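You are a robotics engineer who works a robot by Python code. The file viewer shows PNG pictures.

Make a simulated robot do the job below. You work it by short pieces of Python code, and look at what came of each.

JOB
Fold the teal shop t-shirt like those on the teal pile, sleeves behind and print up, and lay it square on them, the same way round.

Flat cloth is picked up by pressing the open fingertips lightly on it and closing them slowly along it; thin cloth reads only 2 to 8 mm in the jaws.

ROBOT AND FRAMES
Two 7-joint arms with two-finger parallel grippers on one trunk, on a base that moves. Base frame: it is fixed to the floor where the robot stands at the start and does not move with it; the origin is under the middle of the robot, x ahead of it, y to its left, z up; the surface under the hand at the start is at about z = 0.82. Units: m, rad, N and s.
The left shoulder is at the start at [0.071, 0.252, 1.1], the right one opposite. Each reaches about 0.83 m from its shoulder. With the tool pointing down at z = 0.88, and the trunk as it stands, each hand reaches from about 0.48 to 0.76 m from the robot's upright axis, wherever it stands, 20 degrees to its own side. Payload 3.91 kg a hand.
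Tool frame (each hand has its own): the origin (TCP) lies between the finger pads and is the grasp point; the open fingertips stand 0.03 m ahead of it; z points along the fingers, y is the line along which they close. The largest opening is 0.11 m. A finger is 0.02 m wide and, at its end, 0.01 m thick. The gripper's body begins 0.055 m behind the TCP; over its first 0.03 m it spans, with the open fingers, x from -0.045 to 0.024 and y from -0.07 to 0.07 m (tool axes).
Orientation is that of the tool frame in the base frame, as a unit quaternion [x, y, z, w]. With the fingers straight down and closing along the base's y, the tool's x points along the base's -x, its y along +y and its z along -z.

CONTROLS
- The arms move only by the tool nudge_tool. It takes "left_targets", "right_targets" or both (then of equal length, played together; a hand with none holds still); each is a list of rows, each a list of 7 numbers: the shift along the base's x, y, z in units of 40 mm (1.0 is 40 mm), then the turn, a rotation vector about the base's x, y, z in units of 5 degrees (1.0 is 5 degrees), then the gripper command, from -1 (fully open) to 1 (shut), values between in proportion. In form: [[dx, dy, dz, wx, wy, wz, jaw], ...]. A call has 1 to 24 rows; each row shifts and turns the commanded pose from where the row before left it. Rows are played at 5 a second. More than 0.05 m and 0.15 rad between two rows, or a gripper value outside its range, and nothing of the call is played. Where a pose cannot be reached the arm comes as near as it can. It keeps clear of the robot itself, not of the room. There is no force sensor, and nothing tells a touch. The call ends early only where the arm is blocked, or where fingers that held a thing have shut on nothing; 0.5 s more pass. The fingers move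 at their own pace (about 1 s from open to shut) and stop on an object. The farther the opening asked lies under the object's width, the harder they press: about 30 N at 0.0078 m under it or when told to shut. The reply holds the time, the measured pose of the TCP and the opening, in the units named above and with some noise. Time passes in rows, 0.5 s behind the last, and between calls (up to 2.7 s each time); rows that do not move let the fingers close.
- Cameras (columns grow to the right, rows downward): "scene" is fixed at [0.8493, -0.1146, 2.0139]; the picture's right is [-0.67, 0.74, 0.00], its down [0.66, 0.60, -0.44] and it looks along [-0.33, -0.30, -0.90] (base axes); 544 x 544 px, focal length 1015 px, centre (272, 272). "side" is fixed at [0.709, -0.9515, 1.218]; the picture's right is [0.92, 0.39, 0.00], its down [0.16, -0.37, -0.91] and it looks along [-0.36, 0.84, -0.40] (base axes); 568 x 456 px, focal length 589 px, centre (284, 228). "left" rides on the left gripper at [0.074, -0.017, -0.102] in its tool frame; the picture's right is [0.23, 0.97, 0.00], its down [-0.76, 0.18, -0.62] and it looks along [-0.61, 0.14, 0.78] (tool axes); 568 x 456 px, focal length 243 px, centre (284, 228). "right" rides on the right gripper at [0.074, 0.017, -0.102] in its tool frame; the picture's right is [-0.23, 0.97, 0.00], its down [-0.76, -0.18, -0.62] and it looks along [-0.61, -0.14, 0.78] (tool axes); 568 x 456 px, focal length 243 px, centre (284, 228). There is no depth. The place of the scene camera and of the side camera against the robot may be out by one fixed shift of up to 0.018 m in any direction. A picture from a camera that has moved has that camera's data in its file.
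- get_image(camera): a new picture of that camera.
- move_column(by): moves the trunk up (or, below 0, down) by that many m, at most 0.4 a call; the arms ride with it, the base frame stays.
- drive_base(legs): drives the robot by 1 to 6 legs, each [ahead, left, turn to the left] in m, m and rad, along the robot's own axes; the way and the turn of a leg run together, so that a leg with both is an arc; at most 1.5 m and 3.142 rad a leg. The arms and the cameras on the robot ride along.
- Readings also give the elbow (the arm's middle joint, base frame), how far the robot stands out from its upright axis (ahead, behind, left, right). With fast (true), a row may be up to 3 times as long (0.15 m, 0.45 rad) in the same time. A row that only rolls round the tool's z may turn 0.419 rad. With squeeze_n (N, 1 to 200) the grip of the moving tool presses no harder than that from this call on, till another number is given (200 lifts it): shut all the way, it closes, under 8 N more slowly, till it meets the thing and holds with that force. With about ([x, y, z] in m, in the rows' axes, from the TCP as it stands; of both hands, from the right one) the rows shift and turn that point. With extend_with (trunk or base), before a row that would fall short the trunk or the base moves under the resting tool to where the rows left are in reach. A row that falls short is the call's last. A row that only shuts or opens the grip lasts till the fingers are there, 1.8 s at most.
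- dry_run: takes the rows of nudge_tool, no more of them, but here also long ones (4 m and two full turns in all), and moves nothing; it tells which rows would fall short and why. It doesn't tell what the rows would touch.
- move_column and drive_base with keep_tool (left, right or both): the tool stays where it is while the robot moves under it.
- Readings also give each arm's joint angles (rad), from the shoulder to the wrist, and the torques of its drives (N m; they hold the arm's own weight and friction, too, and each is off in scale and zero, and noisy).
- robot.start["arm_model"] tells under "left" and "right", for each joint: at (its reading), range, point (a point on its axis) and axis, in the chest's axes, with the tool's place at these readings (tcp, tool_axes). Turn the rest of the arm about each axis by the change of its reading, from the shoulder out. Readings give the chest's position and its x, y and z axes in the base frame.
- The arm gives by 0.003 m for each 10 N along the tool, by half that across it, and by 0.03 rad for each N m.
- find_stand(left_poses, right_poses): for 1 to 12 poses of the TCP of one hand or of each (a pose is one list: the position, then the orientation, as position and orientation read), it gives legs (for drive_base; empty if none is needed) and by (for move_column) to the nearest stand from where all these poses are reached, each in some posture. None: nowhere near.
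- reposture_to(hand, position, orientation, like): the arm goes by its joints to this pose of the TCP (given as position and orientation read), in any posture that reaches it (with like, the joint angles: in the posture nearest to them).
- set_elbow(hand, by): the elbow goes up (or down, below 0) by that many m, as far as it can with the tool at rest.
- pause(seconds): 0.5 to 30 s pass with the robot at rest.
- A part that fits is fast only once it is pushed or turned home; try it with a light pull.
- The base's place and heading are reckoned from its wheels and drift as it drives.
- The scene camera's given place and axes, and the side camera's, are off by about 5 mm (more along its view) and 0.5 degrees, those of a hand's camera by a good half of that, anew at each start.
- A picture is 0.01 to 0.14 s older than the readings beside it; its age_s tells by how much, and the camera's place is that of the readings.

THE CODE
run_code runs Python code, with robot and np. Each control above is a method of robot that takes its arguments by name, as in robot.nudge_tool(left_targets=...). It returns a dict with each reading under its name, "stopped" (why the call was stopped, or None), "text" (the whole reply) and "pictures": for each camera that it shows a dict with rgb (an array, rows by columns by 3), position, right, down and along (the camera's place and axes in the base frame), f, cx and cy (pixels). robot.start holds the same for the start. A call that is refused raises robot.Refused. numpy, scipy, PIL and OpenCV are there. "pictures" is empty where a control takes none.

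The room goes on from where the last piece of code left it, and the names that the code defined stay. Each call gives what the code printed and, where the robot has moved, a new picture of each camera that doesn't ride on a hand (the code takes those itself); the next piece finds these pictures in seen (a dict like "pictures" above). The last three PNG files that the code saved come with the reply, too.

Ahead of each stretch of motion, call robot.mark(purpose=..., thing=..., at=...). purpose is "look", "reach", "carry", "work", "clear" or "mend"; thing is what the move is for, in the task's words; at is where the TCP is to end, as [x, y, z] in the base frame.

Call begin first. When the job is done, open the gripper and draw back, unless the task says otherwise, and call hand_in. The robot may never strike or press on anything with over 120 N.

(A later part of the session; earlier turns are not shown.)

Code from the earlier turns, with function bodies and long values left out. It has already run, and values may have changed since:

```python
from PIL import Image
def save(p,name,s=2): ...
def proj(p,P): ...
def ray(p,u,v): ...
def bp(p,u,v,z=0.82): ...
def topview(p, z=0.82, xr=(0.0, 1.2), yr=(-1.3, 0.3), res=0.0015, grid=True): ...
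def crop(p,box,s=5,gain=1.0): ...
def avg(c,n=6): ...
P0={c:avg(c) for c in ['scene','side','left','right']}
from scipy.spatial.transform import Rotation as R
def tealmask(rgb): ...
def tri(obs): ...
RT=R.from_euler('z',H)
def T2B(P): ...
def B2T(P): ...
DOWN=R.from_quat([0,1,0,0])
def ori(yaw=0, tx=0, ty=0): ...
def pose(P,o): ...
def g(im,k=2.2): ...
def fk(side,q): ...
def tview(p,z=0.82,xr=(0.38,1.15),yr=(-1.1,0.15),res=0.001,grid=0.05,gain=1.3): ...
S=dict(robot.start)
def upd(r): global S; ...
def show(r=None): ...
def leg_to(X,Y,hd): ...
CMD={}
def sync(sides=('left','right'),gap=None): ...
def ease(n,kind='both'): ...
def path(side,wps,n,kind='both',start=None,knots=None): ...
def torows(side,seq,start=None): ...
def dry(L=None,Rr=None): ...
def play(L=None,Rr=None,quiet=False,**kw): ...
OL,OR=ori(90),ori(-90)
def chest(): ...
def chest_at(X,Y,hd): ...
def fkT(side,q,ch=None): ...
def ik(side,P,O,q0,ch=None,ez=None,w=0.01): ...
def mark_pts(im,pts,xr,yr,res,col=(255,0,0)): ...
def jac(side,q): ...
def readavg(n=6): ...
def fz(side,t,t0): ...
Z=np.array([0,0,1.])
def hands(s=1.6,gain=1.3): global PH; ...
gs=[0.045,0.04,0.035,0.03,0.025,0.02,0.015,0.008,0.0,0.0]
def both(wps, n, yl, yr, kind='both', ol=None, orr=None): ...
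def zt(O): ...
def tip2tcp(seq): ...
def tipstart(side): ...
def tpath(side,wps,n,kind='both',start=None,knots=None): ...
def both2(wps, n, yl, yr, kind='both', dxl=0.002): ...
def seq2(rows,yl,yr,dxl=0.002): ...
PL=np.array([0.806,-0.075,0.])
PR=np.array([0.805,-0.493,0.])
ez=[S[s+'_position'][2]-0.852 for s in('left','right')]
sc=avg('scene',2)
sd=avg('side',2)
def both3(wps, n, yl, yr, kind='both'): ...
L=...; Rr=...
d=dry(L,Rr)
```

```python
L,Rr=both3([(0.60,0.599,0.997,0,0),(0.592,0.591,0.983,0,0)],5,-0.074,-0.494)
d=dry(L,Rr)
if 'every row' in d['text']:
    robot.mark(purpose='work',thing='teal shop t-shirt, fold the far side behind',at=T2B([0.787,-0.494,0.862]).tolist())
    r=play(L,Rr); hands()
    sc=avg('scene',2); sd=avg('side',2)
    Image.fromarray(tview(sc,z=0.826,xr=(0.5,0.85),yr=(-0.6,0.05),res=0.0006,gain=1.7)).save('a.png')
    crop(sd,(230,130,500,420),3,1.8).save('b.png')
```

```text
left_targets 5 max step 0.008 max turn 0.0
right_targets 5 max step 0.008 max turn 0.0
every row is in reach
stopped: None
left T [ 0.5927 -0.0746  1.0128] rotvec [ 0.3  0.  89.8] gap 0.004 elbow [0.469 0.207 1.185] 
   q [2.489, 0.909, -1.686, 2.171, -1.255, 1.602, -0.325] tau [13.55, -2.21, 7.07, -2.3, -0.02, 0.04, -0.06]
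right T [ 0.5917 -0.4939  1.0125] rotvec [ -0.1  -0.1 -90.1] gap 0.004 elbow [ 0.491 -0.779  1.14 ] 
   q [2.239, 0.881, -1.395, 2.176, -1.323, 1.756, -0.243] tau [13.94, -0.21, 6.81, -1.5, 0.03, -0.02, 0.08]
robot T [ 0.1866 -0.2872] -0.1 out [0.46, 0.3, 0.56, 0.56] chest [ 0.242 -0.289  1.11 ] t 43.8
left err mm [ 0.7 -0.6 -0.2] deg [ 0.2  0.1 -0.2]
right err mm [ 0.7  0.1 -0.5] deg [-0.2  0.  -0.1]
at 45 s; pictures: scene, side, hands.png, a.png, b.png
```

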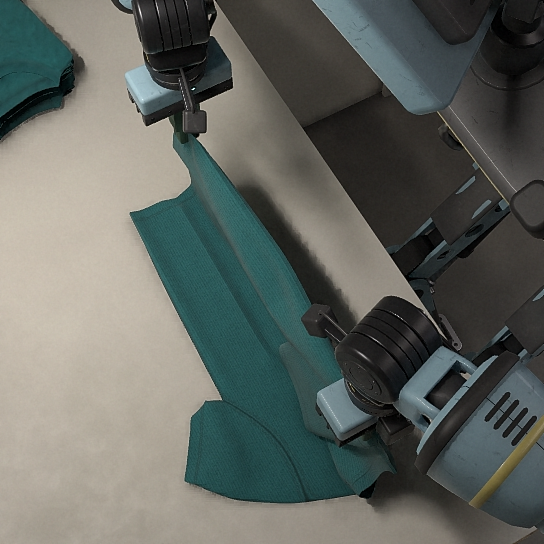

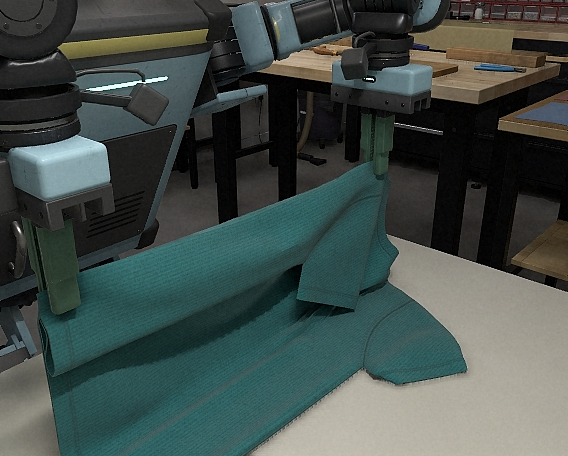

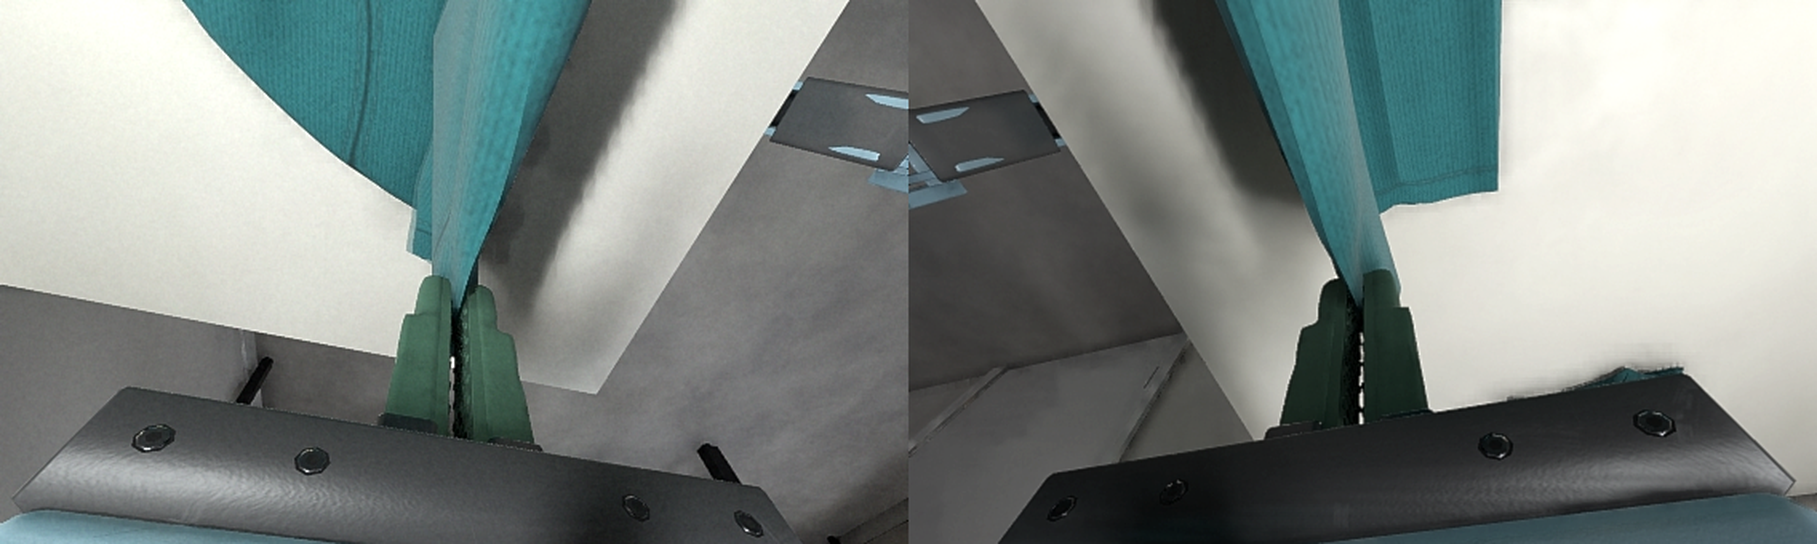

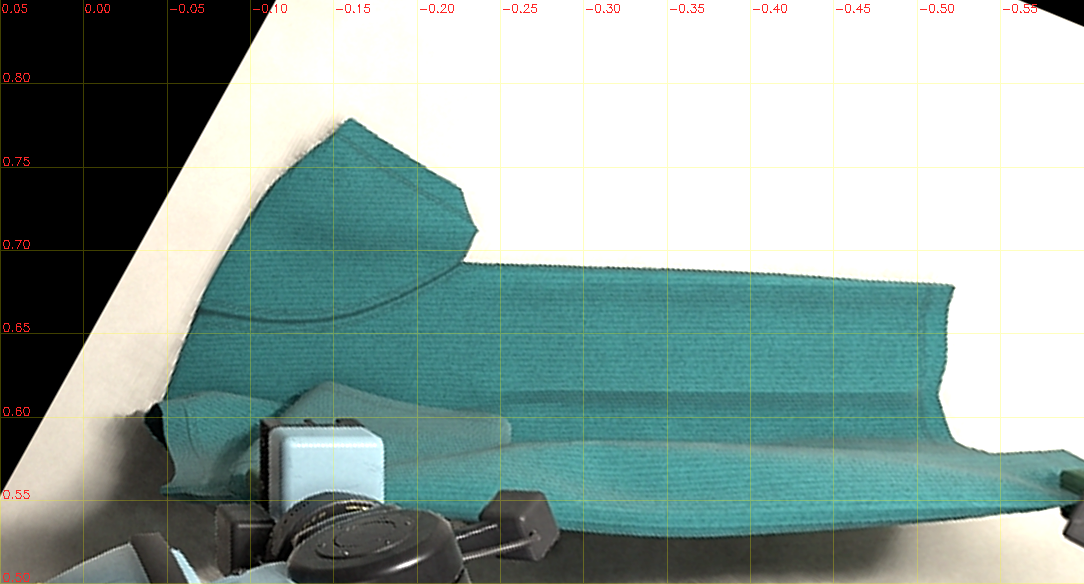

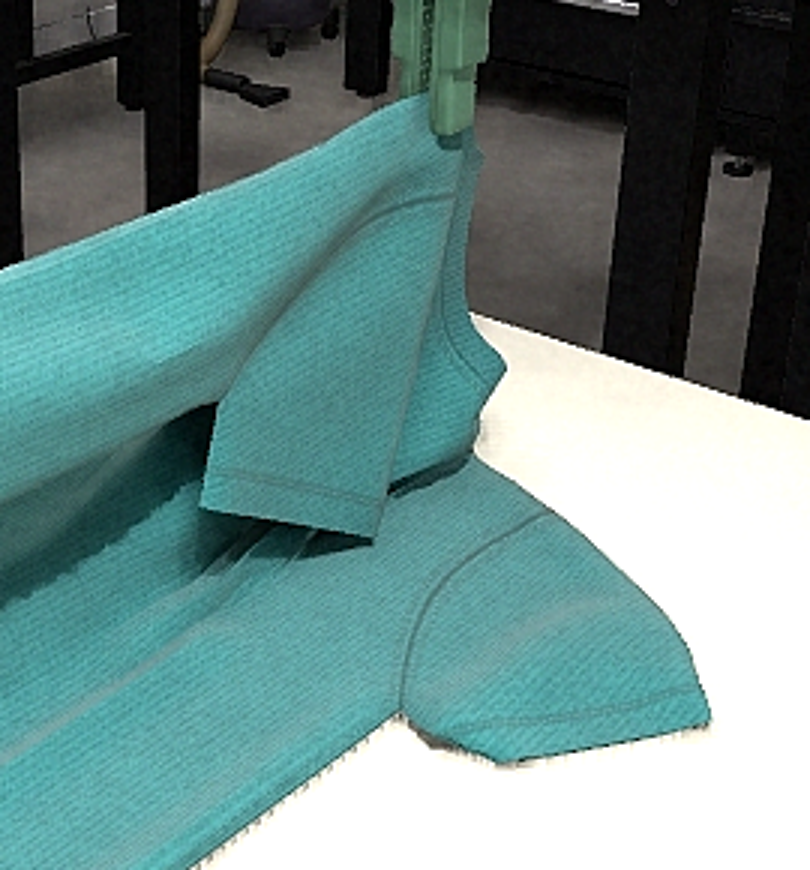

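```python
L,Rr=both3([(0.635,0.633,0.974,0,0),(0.70,0.696,0.925,6,0),(0.755,0.748,0.868,19,0),(0.783,0.775,0.835,25,0)],21,-0.074,-0.494)
d=dry(L,Rr)
if 'every row' in d['text']:
    r=play(L,Rr); hands()
    sc=avg('scene',2)
    Image.fromarray(tview(sc,z=0.828,xr=(0.5,0.9),yr=(-0.6,0.05),res=0.0006,gain=1.5)).save('a.png')
    a=tview(PH['left'],z=0.83,xr=(0.55,0.9),yr=(-0.22,0.03),res=0.0005); b=tview(PH['right'],z=0.826,xr=(0.55,0.9),yr=(-0.6,-0.35),res=0.0005)
    Image.fromarray(np.hstack([a,b])).save('b.png')
```

```text
left_targets 21 max step 0.017 max turn 0.046
right_targets 21 max step 0.017 max turn 0.046
every row is in reach
stopped: None
left T [ 0.7958 -0.0752  0.8619] rotvec [19.3 19.3 88.3] gap 0.004 elbow [0.587 0.023 1.084] 
   q [2.063, 0.267, -1.806, 0.707, -1.225, 1.785, -1.145] tau [22.17, 1.21, 5.05, -0.5, 0.08, 0.33, 0.11]
right T [ 0.7881 -0.4941  0.8619] rotvec [-19.6  19.7 -88.5] gap 0.004 elbow [ 0.584 -0.611  1.065] 
   q [1.984, 0.302, -1.576, 0.784, -1.407, 1.859, -1.065] tau [22.2, 1.09, 5.04, 0.53, 0.13, 0.3, 0.13]
robot T [ 0.1866 -0.2872] -0.1 out [0.75, 0.3, 0.38, 0.39] chest [ 0.241 -0.289  1.11 ] t 49.4
left err mm [ 0.1 -1.2 -0.3] deg [-0.2 -0.4 -0.2]
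right err mm [ 0.5 -0.1 -0.3] deg [ 0.1  0.1 -0.1]
at 50 s; pictures: scene, side, hands.png, a.png, b.png
```

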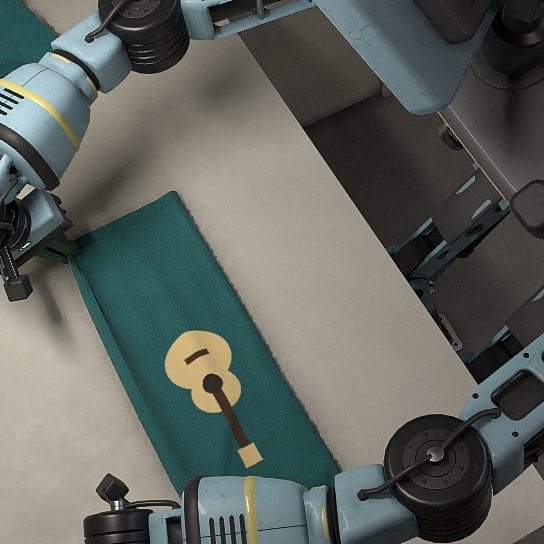

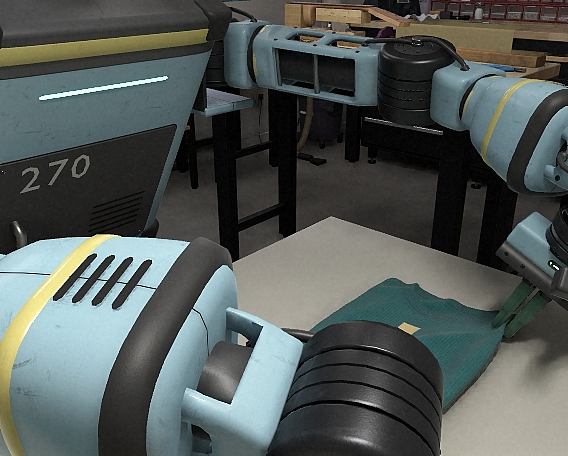

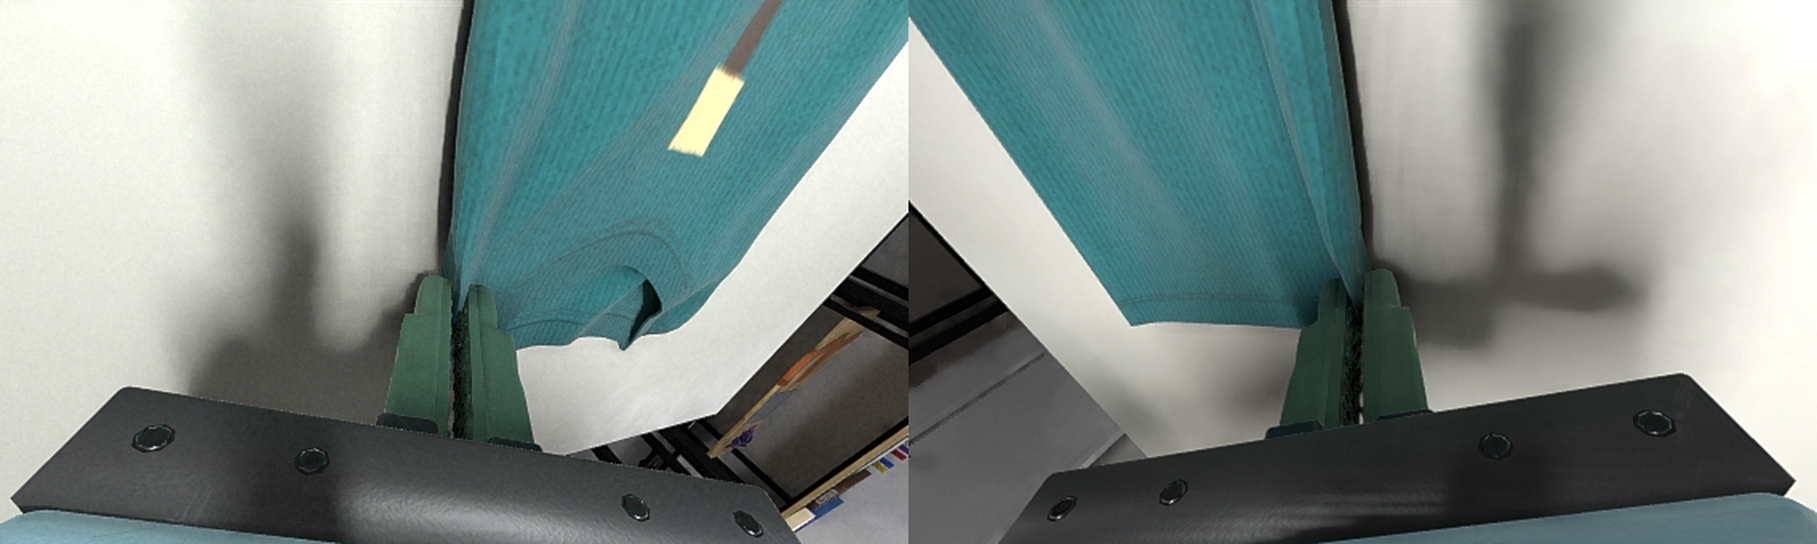

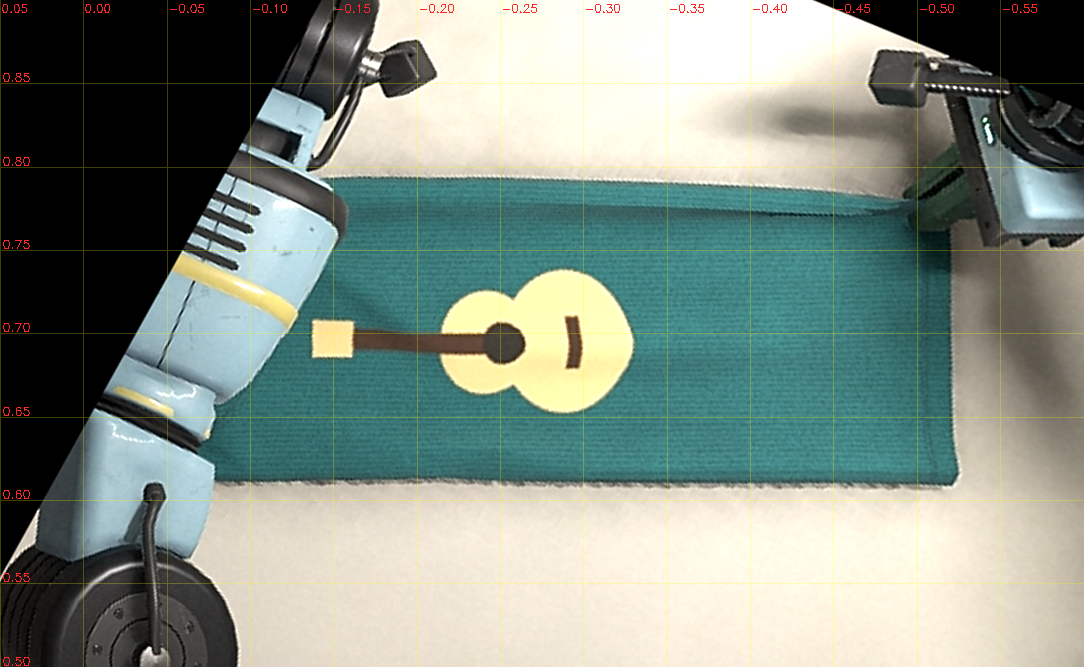

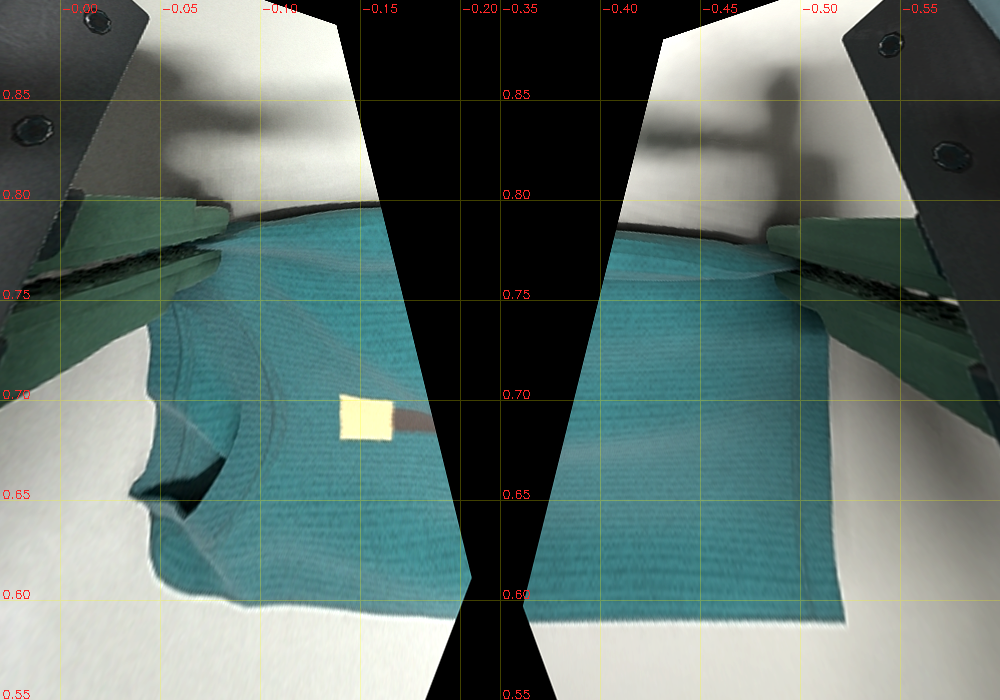

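```python
L,Rr=both3([(0.800,0.793,0.835,22,0)],5,-0.074,-0.494)
d=dry(L,Rr)
if 'every row' in d['text']:
    r=play(L,Rr); hands()
    sc=avg('scene',2)
    Image.fromarray(tview(sc,z=0.83,xr=(0.5,0.9),yr=(-0.6,0.05),res=0.0006,gain=1.5)).save('a.png')
    a=tview(PH['left'],z=0.832,xr=(0.55,0.9),yr=(-0.22,0.03),res=0.0005); b=tview(PH['right'],z=0.83,xr=(0.55,0.9),yr=(-0.6,-0.35),res=0.0005)
    Image.fromarray(np.hstack([a,b])).save('b.png')
```

```text
left_targets 5 max step 0.004 max turn 0.014
right_targets 5 max step 0.004 max turn 0.014
every row is in reach
stopped: None
left T [ 0.8117 -0.075   0.8629] rotvec [17.4 17.4 88.7] gap 0.004 elbow [0.589 0.008 1.083] 
   q [2.059, 0.22, -1.808, 0.604, -1.246, 1.77, -1.199] tau [22.24, -0.1, 4.0, -1.29, 0.04, 0.41, 0.09]
right T [ 0.8053 -0.494   0.8624] rotvec [-17.4  17.1 -89. ] gap 0.004 elbow [ 0.587 -0.598  1.068] 
   q [1.995, 0.262, -1.583, 0.702, -1.438, 1.824, -1.11] tau [22.62, -0.35, 4.82, -0.16, 0.15, 0.4, 0.03]
robot T [ 0.1866 -0.2872] -0.1 out [0.75, 0.3, 0.37, 0.38] chest [ 0.241 -0.289  1.11 ] t 51.4
left err mm [ 0.4 -1.   0.1] deg [ 0.   0.2 -0.1]
right err mm [ 1.1 -0.  -0.4] deg [-0.2  0.  -0.2]
at 52 s; pictures: scene, side, hands.png, a.png, b.png
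```

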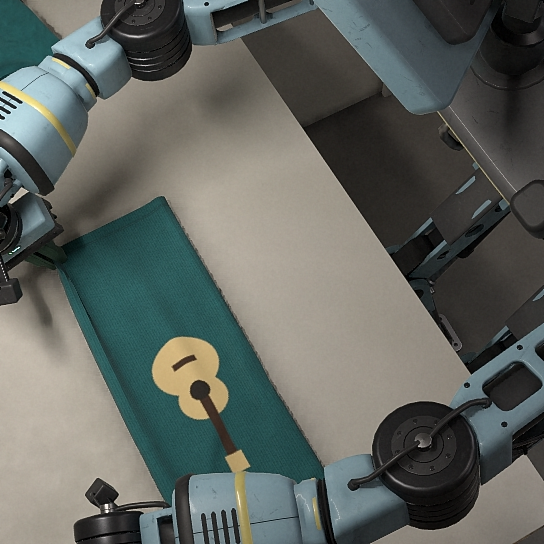

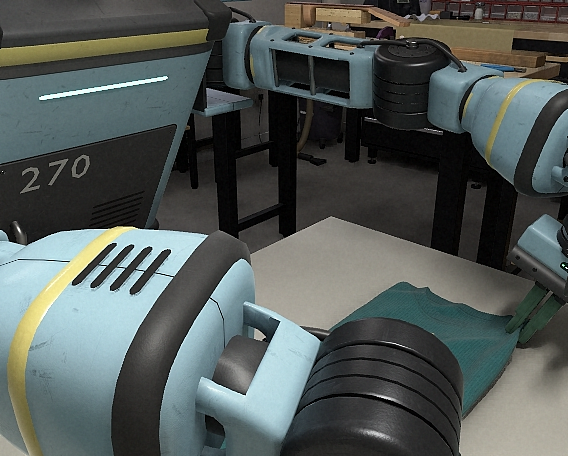

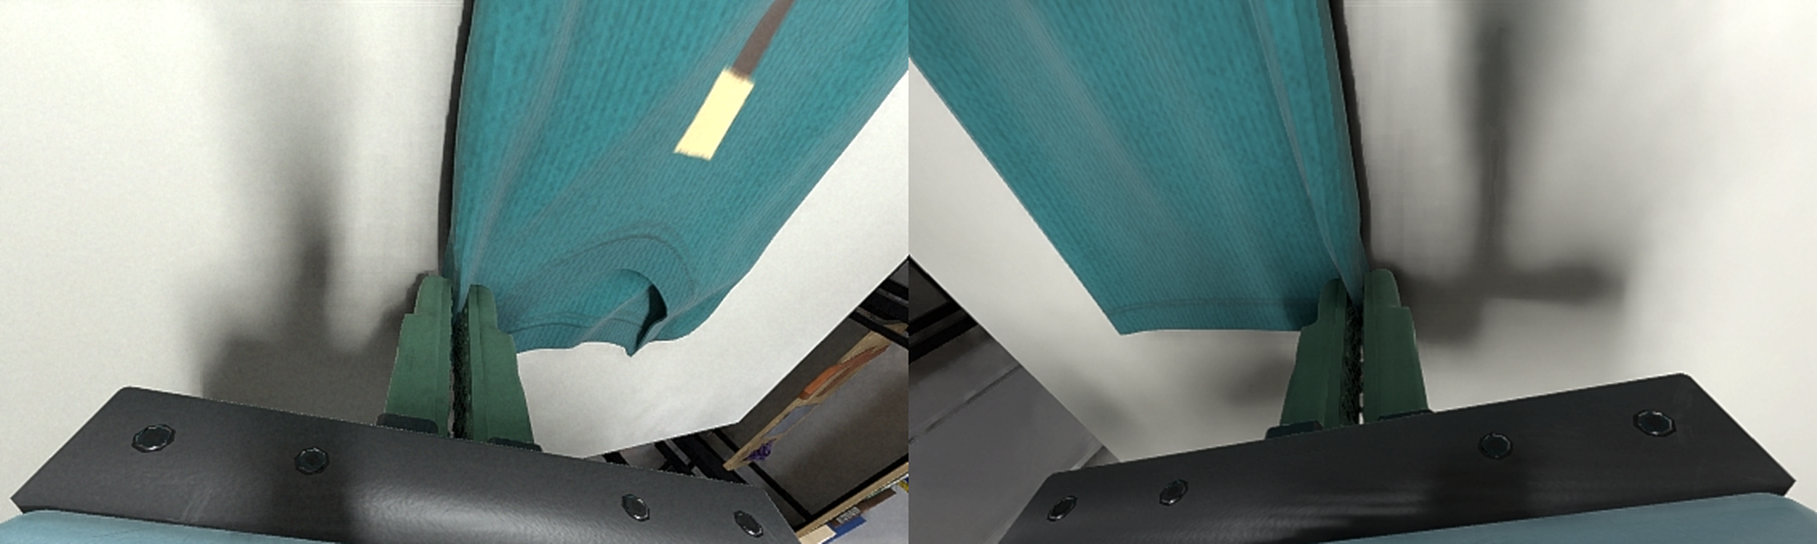

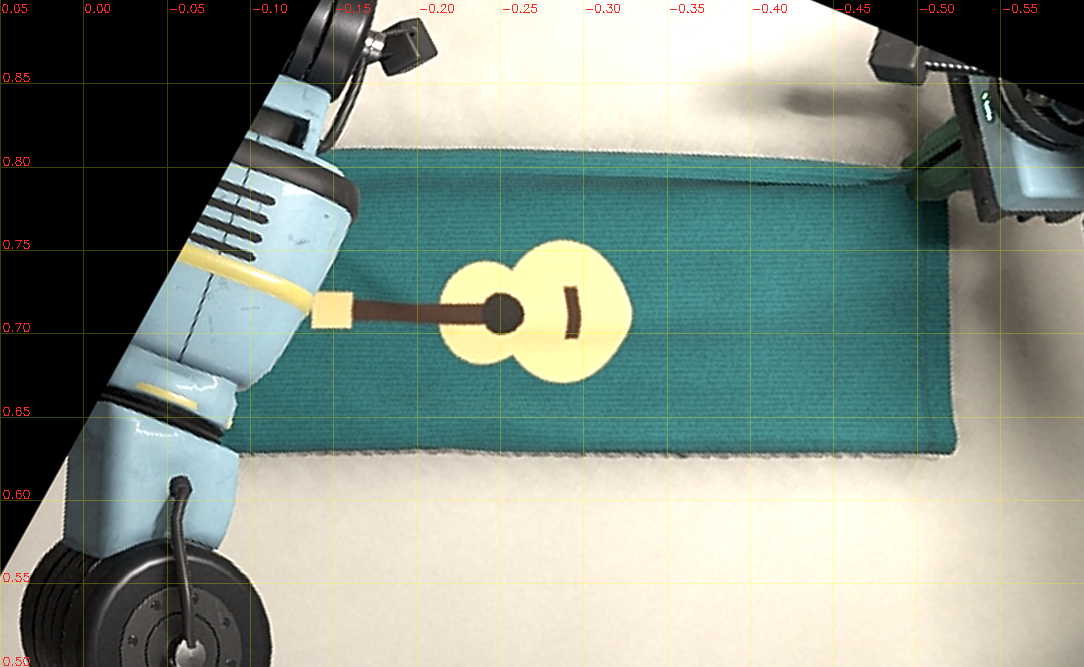

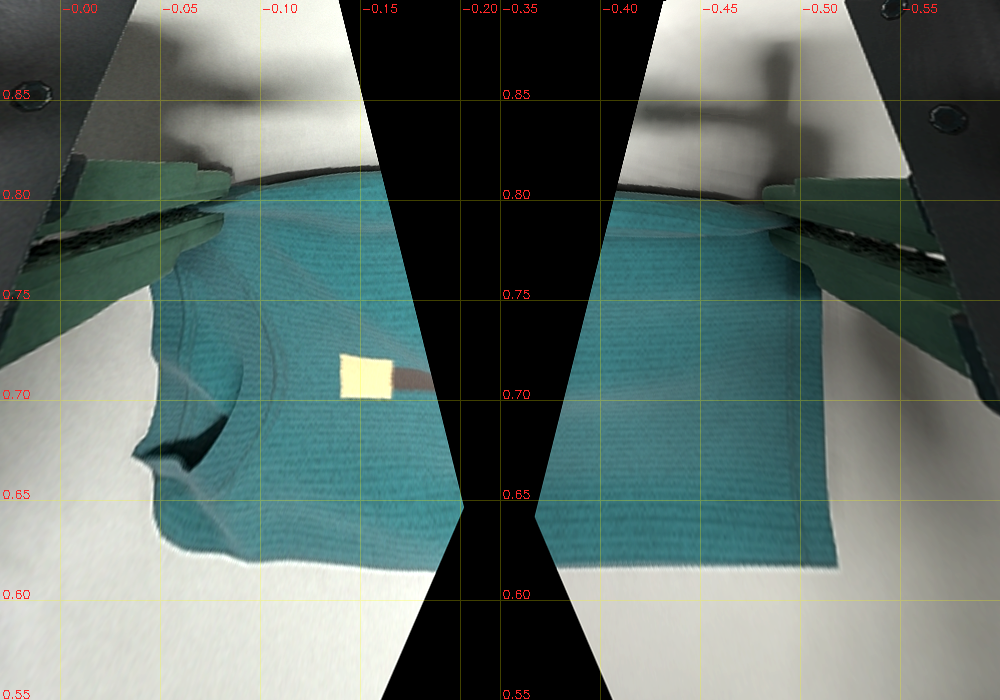

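```python
def ori2(yaw,lean=0,tx=0,rot=0):
    return RT*R.from_euler('z',np.radians(rot))*R.from_euler('x',np.radians(tx))*R.from_euler('y',np.radians(-lean))*R.from_euler('z',np.radians(yaw))*DOWN
def segd(a,b,c,d):
    t=np.linspace(0,1,12)[:,None]; A=a+(b-a)*t; B=c+(d-c)*t; return np.min(np.linalg.norm(A[:,None]-B[None],axis=2))
def caps(side,q,ch):
    p,Ro,pts=fkT(side,q,ch); cam=p+Ro@np.array([0.08,0,-0.11])
    return [(pts[1],pts[3],0.06),(pts[3],pts[5],0.07),(pts[5],p+Ro@np.array([0,0,-0.1]),0.052),(p+Ro@np.array([-0.01,-0.04,-0.085]),p+Ro@np.array([-0.01,0.04,-0.085]),0.035),(cam,cam,0.028)]
def clear(qL,qR,ch):
    A,B=caps('left',qL,ch),caps('right',qR,ch)
    return min(segd(a[0],a[1],b[0],b[1])-a[2]-b[2] for a in A for b in B), min(min(c[0][1],c[1][1])-c[2] for c in A+B)
qL0=np.array([2.2,0.4,-1.7,1.2,-1.4,1.5,0.0]); qR0=np.array([2.1,0.5,-1.6,1.4,-1.5,1.5,-1.5])
ax=np.array([np.sin(np.radians(10)),-np.cos(np.radians(10)),0]); lat=np.array([np.cos(np.radians(10)),np.sin(np.radians(10)),0])
FE=np.array([0.776,-0.964,0])
def evalst(name,ch,tl,tr,ol,orr,j7l,j7r):
    a=qL0.copy();a[6]=j7l;b=qR0.copy();b[6]=j7r
    qa,ea,aa,pa=ik('left',tl-0.03*zt(ol),ol,a,ch); qb,eb,ab,pb=ik('right',tr-0.03*zt(orr),orr,b,ch)
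    print(name,'L',qa.round(2),'%.3f'%ea,'R',qb.round(2),'%.3f'%eb,'elbR',pb[3].round(2),'clear %.3f wallY %.3f'%clear(qa,qb,ch))
for leanL,leanR in[(0,15),(10,25)]:
  print('lean',leanL,leanR)
  evalst('pinch',chest(),np.array([0.79,-0.271,0.825]),np.array([0.655,-0.271,0.825]),ori2(180,leanL),ori2(0,leanR),1,-2)
  evalst('lift ',chest(),np.array([0.80,-0.5,1.12]),np.array([0.655,-0.5,1.12]),ori2(180,leanL),ori2(0,leanR),1,-2)
  for st in[(0.23,-0.45,-45),(0.24,-0.5,-38),(0.25,-0.52,-30)]:
    ch=chest_at(*st); print(st)
    evalst(' lift',ch,np.array([0.80,-0.5,1.12]),np.array([0.655,-0.5,1.12]),ori2(180,leanL),ori2(0,leanR),1,-2)
    c=FE-ax*0.26+Z*1.10; evalst(' tch ',ch,c+lat*0.072,c-lat*0.072,ori2(180,leanL,0,10),ori2(0,leanR,0,10),1,-2)
    c=FE-ax*0.034+Z*0.91; evalst(' end ',ch,c+lat*0.072,c-lat*0.072,ori2(180,leanL,-20,10),ori2(0,leanR,-20,10),1,-2)
```

```text
lean 0 15
pinch L [ 2.08  0.08 -1.75  1.05 -1.48  1.41  0.96] 0.000 R [ 2.03  0.2  -1.7   1.83 -1.92  1.47 -1.47] 0.000 elbR [ 0.59 -0.58  1.08] clear 0.009 wallY -0.647
lift  L [ 2.52 -0.38 -1.57  0.53 -1.25  1.53  0.95] 0.064 R [ 2.53  0.81 -1.37  1.93 -1.33  1.83 -1.97] 0.000 elbR [ 0.48 -0.76  1.21] clear 0.014 wallY -0.831
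(0.23, -0.45, -45)
 lift L [ 2.73  1.1  -1.65  1.77 -1.17  1.99  1.53] 0.000 R [ 2.89 -0.38 -1.57  1.21 -0.96  1.33 -2.32] 0.009 elbR [ 0.36 -0.72  1.31] clear 0.074 wallY -0.789
 tch  L [ 2.56  0.56 -1.68  1.27 -1.23  1.83  1.68] 0.000 R [ 2.43 -0.02 -1.35  1.3  -1.4   1.62 -2.72] 0.000 elbR [ 0.35 -0.87  1.22] clear 0.061 wallY -0.944
 end  L [ 2.13  0.03 -1.66  0.42 -1.39  1.24  1.34] 0.000 R [ 2.36  0.1  -2.01  1.21 -1.57  1.07 -2.98] 0.002 elbR [ 0.33 -0.91  1.18] clear 0.053 wallY -0.983
(0.24, -0.5, -38)
 lift L [ 2.67  1.05 -1.58  1.78 -1.16  1.99  1.48] 0.000 R [ 2.92 -0.38 -1.57  1.24 -0.96  1.35 -2.17] 0.007 elbR [ 0.39 -0.75  1.32] clear 0.068 wallY -0.817
 tch  L [ 2.57  0.52 -1.66  1.33 -1.2   1.81  1.67] 0.000 R [ 2.44  0.08 -1.34  1.5  -1.39  1.63 -2.49] 0.000 elbR [ 0.39 -0.93  1.22] clear 0.061 wallY -1.002
 end  L [ 2.15  0.06 -1.66  0.67 -1.43  1.22  1.44] 0.000 R [ 2.24  0.32 -1.75  1.51 -1.84  1.32 -2.78] 0.000 elbR [ 0.35 -1.    1.14] clear 0.057 wallY -1.072
(0.25, -0.52, -30)
 lift L [ 2.64  0.91 -1.58  1.72 -1.15  1.93  1.42] 0.000 R [ 2.63 -0.36 -1.29  1.3  -1.35  1.67 -1.93] 0.000 elbR [ 0.48 -0.78  1.26] clear 0.056 wallY -0.846
 tch  L [ 2.55  0.36 -1.64  1.25 -1.19  1.79  1.61] 0.000 R [ 2.45  0.23 -1.34  1.69 -1.37  1.65 -2.32] 0.000 elbR [ 0.43 -0.97  1.22] clear 0.061 wallY -1.039
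 end  L [ 2.13 -0.19 -1.64  0.42 -1.38  1.24  1.29] 0.000 R [ 2.25  0.53 -1.75  1.75 -1.89  1.39 -2.62] 0.000 elbR [ 0.37 -1.05  1.14] clear 0.049 wallY -1.118
lean 10 25
pinch L [ 2.11  0.16 -1.79  1.28 -1.65  1.3   1.15] 0.000 R [ 2.    0.19 -1.72  1.94 -2.14  1.54 -1.35] 0.000 elbR [ 0.59 -0.58  1.07] clear 0.026 wallY -0.645
lift  L [ 2.53 -0.38 -1.57  0.59 -1.37  1.48  0.99] 0.051 R [ 2.53  0.86 -1.35  2.08 -1.46  1.77 -1.91] 0.000 elbR [ 0.47 -0.77  1.21] clear 0.014 wallY -0.844
(0.23, -0.45, -45)
 lift L [ 2.72  1.11 -1.6   1.89 -1.3   1.99  1.59] 0.000 R [ 2.67 -0.38 -1.33  1.34 -1.43  1.46 -2.11] 0.000 elbR [ 0.38 -0.75  1.27] clear 0.061 wallY -0.817
 tch  L [ 2.6   0.55 -1.71  1.38 -1.35  1.82  1.76] 0.000 R [ 2.4   0.09 -1.34  1.5  -1.48  1.46 -2.63] 0.000 elbR [ 0.33 -0.9   1.21] clear 0.060 wallY -0.974
 end  L [ 2.17  0.09 -1.74  0.67 -1.57  1.18  1.6 ] 0.000 R [ 2.19  0.26 -1.73  1.35 -1.87  1.08 -2.97] 0.000 elbR [ 0.29 -0.95  1.13] clear 0.059 wallY -1.022
(0.24, -0.5, -38)
 lift L [ 2.68  1.07 -1.54  1.91 -1.29  1.97  1.53] 0.000 R [ 2.69 -0.38 -1.33  1.38 -1.43  1.5  -1.96] 0.000 elbR [ 0.43 -0.77  1.27] clear 0.058 wallY -0.843
 tch  L [ 2.6   0.51 -1.69  1.44 -1.32  1.8   1.74] 0.000 R [ 2.43  0.17 -1.34  1.69 -1.49  1.49 -2.41] 0.000 elbR [ 0.37 -0.96  1.22] clear 0.060 wallY -1.028
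 end  L [ 2.18  0.08 -1.73  0.84 -1.6   1.18  1.66] 0.000 R [ 2.21  0.43 -1.74  1.65 -1.97  1.17 -2.72] 0.000 elbR [ 0.32 -1.02  1.13] clear 0.060 wallY -1.094
(0.25, -0.52, -30)
 lift L [ 2.67  0.93 -1.56  1.86 -1.27  1.9   1.47] 0.000 R [ 2.65 -0.31 -1.31  1.48 -1.48  1.59 -1.81] 0.000 elbR [ 0.47 -0.79  1.27] clear 0.056 wallY -0.862
 tch  L [ 2.59  0.36 -1.67  1.37 -1.31  1.77  1.69] 0.000 R [ 2.44  0.31 -1.33  1.86 -1.49  1.53 -2.24] 0.000 elbR [ 0.41 -0.99  1.22] clear 0.060 wallY -1.060
 end  L [ 2.17 -0.12 -1.72  0.69 -1.56  1.17  1.56] 0.000 R [ 2.22  0.64 -1.74  1.88 -2.03  1.26 -2.57] 0.000 elbR [ 0.34 -1.07  1.13] clear 0.058 wallY -1.137
at 52 s; pictures: none, as the robot has not moved
```

```python
def cam_in_robot(p,x,y,h):
    Rz=R.from_euler('z',-h).as_matrix(); q=dict(p); q['position']=Rz@(p['position']-[x,y,0])
    for k in('right','down','along'): q[k]=Rz@p[k]
    return q
sd=avg('side',3); sc=avg('scene',3)
x,y,h=S['robot x, y, heading']
c0=cam_in_robot(P0['side'],-0.0015,0.0012,0.003); c1=cam_in_robot(sd,x,y,h); c2=cam_in_robot(sc,x,y,h)
print('left front bottom guard',tri([(c0,188,171),(c1,150,234)]))
print('handle top',tri([(c0,147,146),(c1,15,222)]))
print('panel TR',tri([(c0,227,77),(c1,175,124)]))
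crop(sd,(0,100,280,340),4,2.2).save('a.png')
res=[]
for leanL,leanR in[(5,25),(12,30)]:
  c=FE-ax*0.034+Z*0.91
  wl=c+lat*0.072-0.22*zt(ori2(180,leanL,-20,10)); wr=c-lat*0.072-0.22*zt(ori2(180,leanR,-20,10)); print('wrists',wl.round(3),wr.round(3))
  for hd in(-35,-40,-45,-50,-55):
    for Xr in(0.18,0.20,0.22,0.24):
      best=None
      for Yr in np.arange(-0.60,-0.38,0.01):
        C,cc=chest_at(Xr,Yr,hd); sl=C@[0.02,0.252,0]+cc; sr=C@[0.02,-0.252,0]+cc
        dl=np.linalg.norm(wl-sl); dr=np.linalg.norm(wr-sr)
        if dl>0.612 or dr>0.612: continue
        a=(0.334**2-0.309**2+dr**2)/(2*dr); rad=np.sqrt(0.334**2-a*a); u=(wr-sr)/dr
        ey=(sr+u*a)[1]-rad*np.sqrt(1-u[1]**2)
        if best is None or ey>best[0]: best=(ey,Yr,dl,dr)
      if best: print(leanL,leanR,hd,Xr,'elbowY %.3f Yr %.2f dl %.3f dr %.3f'%best)
```

```text
left front bottom guard (array([-0.00134834,  0.15152406,  0.79218182]), [array([-0.6, -1.4]), array([0.5, 1.9])])
handle top (array([ 0.07986658, -0.10253634,  0.92361766]), [array([0.1, 0.2]), array([-0.1, -0.4])])
panel TR (array([0.12499339, 0.12558032, 1.01428261]), [array([-0.1, -0.2]), array([0. , 0.2])])
wrists [ 0.809 -0.848  1.116] [ 0.596 -0.892  1.097]
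5 25 -35 0.18 elbowY -1.059 Yr -0.58 dl 0.607 dr 0.505
5 25 -35 0.2 elbowY -1.059 Yr -0.56 dl 0.608 dr 0.488
5 25 -35 0.22 elbowY -1.056 Yr -0.54 dl 0.610 dr 0.473
5 25 -35 0.24 elbowY -1.059 Yr -0.53 dl 0.605 dr 0.456
5 25 -40 0.18 elbowY -1.020 Yr -0.55 dl 0.606 dr 0.532
5 25 -40 0.2 elbowY -1.020 Yr -0.53 dl 0.607 dr 0.517
5 25 -40 0.22 elbowY -1.017 Yr -0.51 dl 0.611 dr 0.503
5 25 -40 0.24 elbowY -1.020 Yr -0.50 dl 0.607 dr 0.487
5 25 -45 0.18 elbowY -0.976 Yr -0.52 dl 0.606 dr 0.561
5 25 -45 0.2 elbowY -0.976 Yr -0.50 dl 0.608 dr 0.548
5 25 -45 0.22 elbowY -0.973 Yr -0.48 dl 0.612 dr 0.535
5 25 -45 0.24 elbowY -0.977 Yr -0.47 dl 0.608 dr 0.520
5 25 -50 0.18 elbowY -0.923 Yr -0.49 dl 0.606 dr 0.592
5 25 -50 0.2 elbowY -0.925 Yr -0.47 dl 0.609 dr 0.580
5 25 -50 0.22 elbowY -0.932 Yr -0.46 dl 0.605 dr 0.565
5 25 -50 0.24 elbowY -0.928 Yr -0.44 dl 0.611 dr 0.554
5 25 -55 0.18 elbowY -0.898 Yr -0.50 dl 0.577 dr 0.610
5 25 -55 0.2 elbowY -0.873 Yr -0.45 dl 0.603 dr 0.609
5 25 -55 0.22 elbowY -0.874 Yr -0.43 dl 0.608 dr 0.599
5 25 -55 0.24 elbowY -0.882 Yr -0.42 dl 0.605 dr 0.586
wrists [ 0.783 -0.853  1.112] [ 0.58  -0.898  1.089]
12 30 -35 0.18 elbowY -1.058 Yr -0.56 dl 0.608 dr 0.493
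12 30 -35 0.2 elbowY -1.056 Yr -0.54 dl 0.611 dr 0.478
12 30 -35 0.22 elbowY -1.059 Yr -0.53 dl 0.606 dr 0.461
12 30 -35 0.24 elbowY -1.053 Yr -0.51 dl 0.611 dr 0.447
12 30 -40 0.18 elbowY -1.019 Yr -0.53 dl 0.608 dr 0.522
12 30 -40 0.2 elbowY -1.016 Yr -0.51 dl 0.612 dr 0.508
12 30 -40 0.22 elbowY -1.020 Yr -0.50 dl 0.608 dr 0.492
12 30 -40 0.24 elbowY -1.021 Yr -0.49 dl 0.605 dr 0.477
12 30 -45 0.18 elbowY -0.974 Yr -0.50 dl 0.609 dr 0.553
12 30 -45 0.2 elbowY -0.980 Yr -0.49 dl 0.605 dr 0.537
12 30 -45 0.22 elbowY -0.976 Yr -0.47 dl 0.610 dr 0.526
12 30 -45 0.24 elbowY -0.978 Yr -0.46 dl 0.608 dr 0.511
12 30 -50 0.18 elbowY -0.922 Yr -0.47 dl 0.610 dr 0.585
12 30 -50 0.2 elbowY -0.930 Yr -0.46 dl 0.607 dr 0.571
12 30 -50 0.22 elbowY -0.935 Yr -0.45 dl 0.604 dr 0.556
12 30 -50 0.24 elbowY -0.930 Yr -0.43 dl 0.611 dr 0.547
12 30 -55 0.18 elbowY -0.878 Yr -0.46 dl 0.596 dr 0.611
12 30 -55 0.2 elbowY -0.869 Yr -0.43 dl 0.609 dr 0.605
12 30 -55 0.22 elbowY -0.878 Yr -0.42 dl 0.607 dr 0.592
12 30 -55 0.24 elbowY -0.884 Yr -0.41 dl 0.606 dr 0.579
at 52 s; pictures: a.png
```

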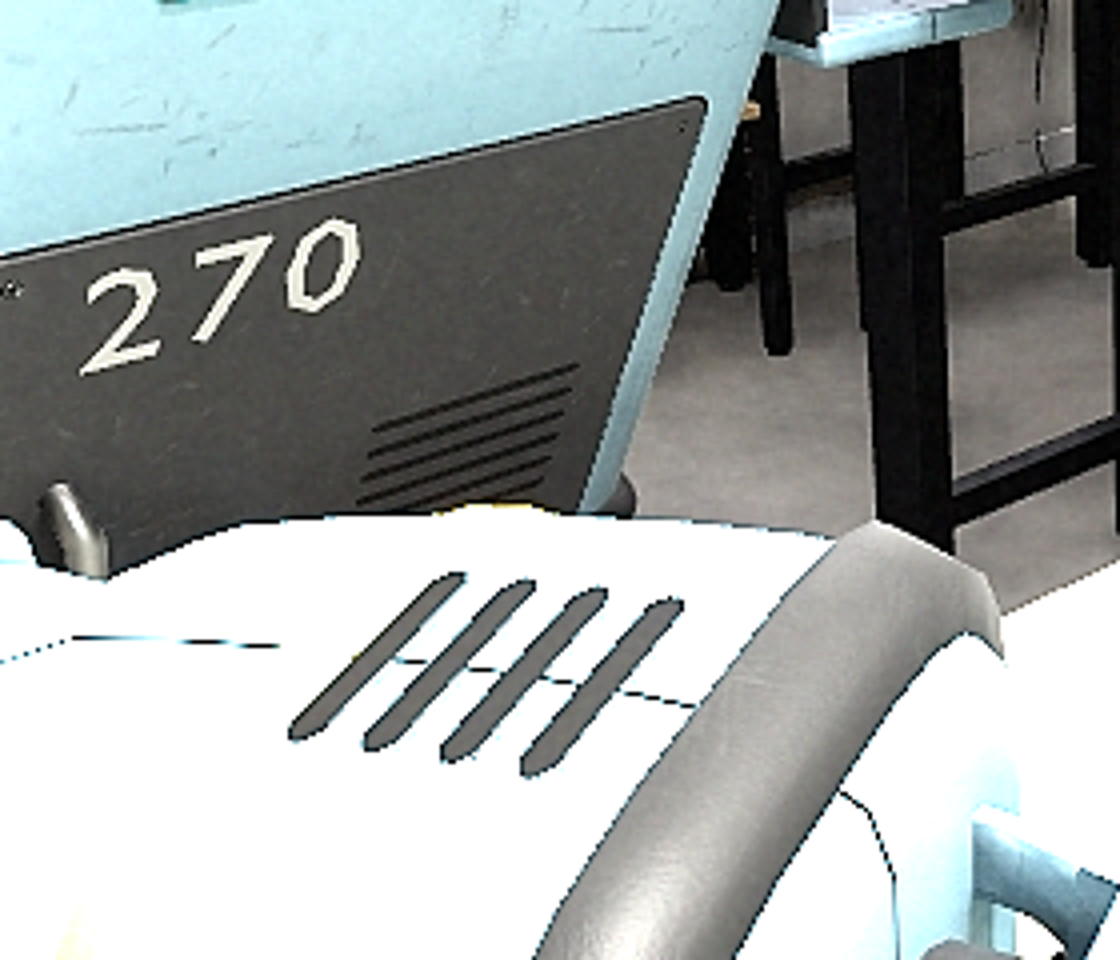

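```python
rows=[(0.801,0.836,22,0.014),(0.803,0.838,21,0.022),(0.807,0.840,19,0.028),(0.814,0.844,16,0.032),(0.822,0.850,13,0.036),(0.827,0.859,10,0.04),(0.828,0.872,7,0.045)]
L=tip2tcp([(np.array([w[0],-0.074,w[1]]),ori(90,0,w[2]),w[3]) for w in rows]); Rr=tip2tcp([(np.array([w[0]-0.007,-0.494,w[1]]),ori(-90,0,w[2]),w[3]) for w in rows])
def ts(e): return (e[0]+0.03*zt(e[1]),e[1],e[2])
L2=tpath('left',[([0.82,-0.085,0.90],ori2(100,0),0.05),([0.80,-0.12,0.92],ori2(130,3),0.05)],8,'out',start=ts(L[-1]))
R2=tpath('right',[([0.80,-0.49,0.90],ori2(-100,0),0.05),([0.72,-0.46,0.92],ori2(-130,10),0.05)],8,'out',start=ts(Rr[-1]))
L3=tpath('left',[([0.79,-0.274,0.875],ori2(180,5),0.05)],10,start=ts(L2[-1]))
R3=tpath('right',[([0.655,-0.274,0.875],ori2(-180,25),0.05)],10,start=ts(R2[-1]))
d=dry(L+L2+L3[1:],Rr+R2+R3[1:])
d=dry(L+L2,Rr+R2)
```

```text
left_targets 24 max step 0.022 max turn 0.126
right_targets 24 max step 0.028 max turn 0.13
every row is in reach
left_targets 15 max step 0.021 max turn 0.126
right_targets 15 max step 0.025 max turn 0.13
every row is in reach
at 52 s; pictures: scene, side
```

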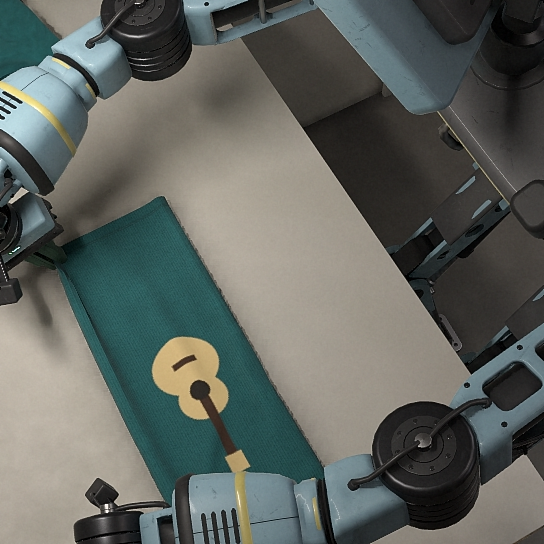

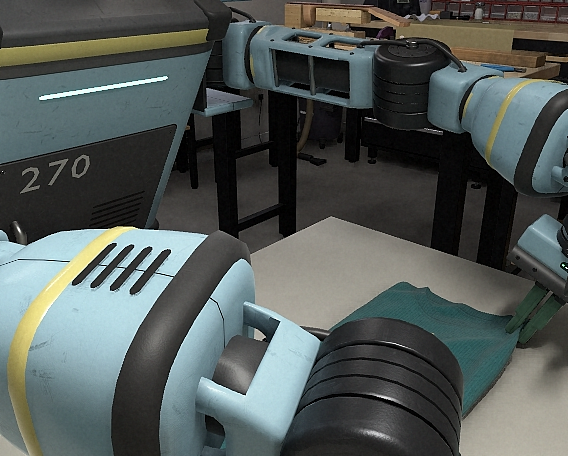

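```python
robot.mark(purpose='clear',thing='teal shop t-shirt, far fold',at=T2B(R2[-1][0]).tolist())
r=play(L+L2,Rr+R2); hands()
sc=avg('scene',3); sd=avg('side',3)
Image.fromarray(tview(sc,z=0.83,xr=(0.55,0.9),yr=(-0.6,0.05),res=0.0006,gain=1.5)).save('a.png')
a=tview(PH['left'],z=0.832,xr=(0.55,0.9),yr=(-0.3,0.03),res=0.0005); b=tview(PH['right'],z=0.83,xr=(0.55,0.9),yr=(-0.6,-0.27),res=0.0005)
Image.fromarray(np.hstack([a,b])).save('b.png')
```

```text
stopped: None
left T [ 0.799  -0.1213  0.95  ] rotvec [ -3.4  -1.4 129.7] gap 0.0512 elbow [0.562 0.086 1.165] 
   q [2.321, 0.464, -1.836, 1.342, -1.368, 1.431, -0.035] tau [19.79, -0.18, 7.32, -1.04, -0.2, -0.05, 0.06]
right T [ 0.7148 -0.4597  0.9493] rotvec [  11.3   -5.3 -129.7] gap 0.0512 elbow [ 0.534 -0.73   1.12 ] 
   q [2.157, 0.693, -1.552, 1.857, -1.663, 1.55, 0.295] tau [17.28, -0.41, 8.07, -0.87, -0.03, -0.06, 0.05]
robot T [ 0.1866 -0.2872] -0.1 out [0.69, 0.3, 0.45, 0.51] chest [ 0.242 -0.289  1.111] t 55.2
left err mm [ 0.6 -1.3  0. ] deg [-0.1  0.1 -0.2]
right err mm [ 0.   0.3 -0.2] deg [ 0.   0.  -0.1]
at 55 s; pictures: scene, side, hands.png, a.png, b.png
```

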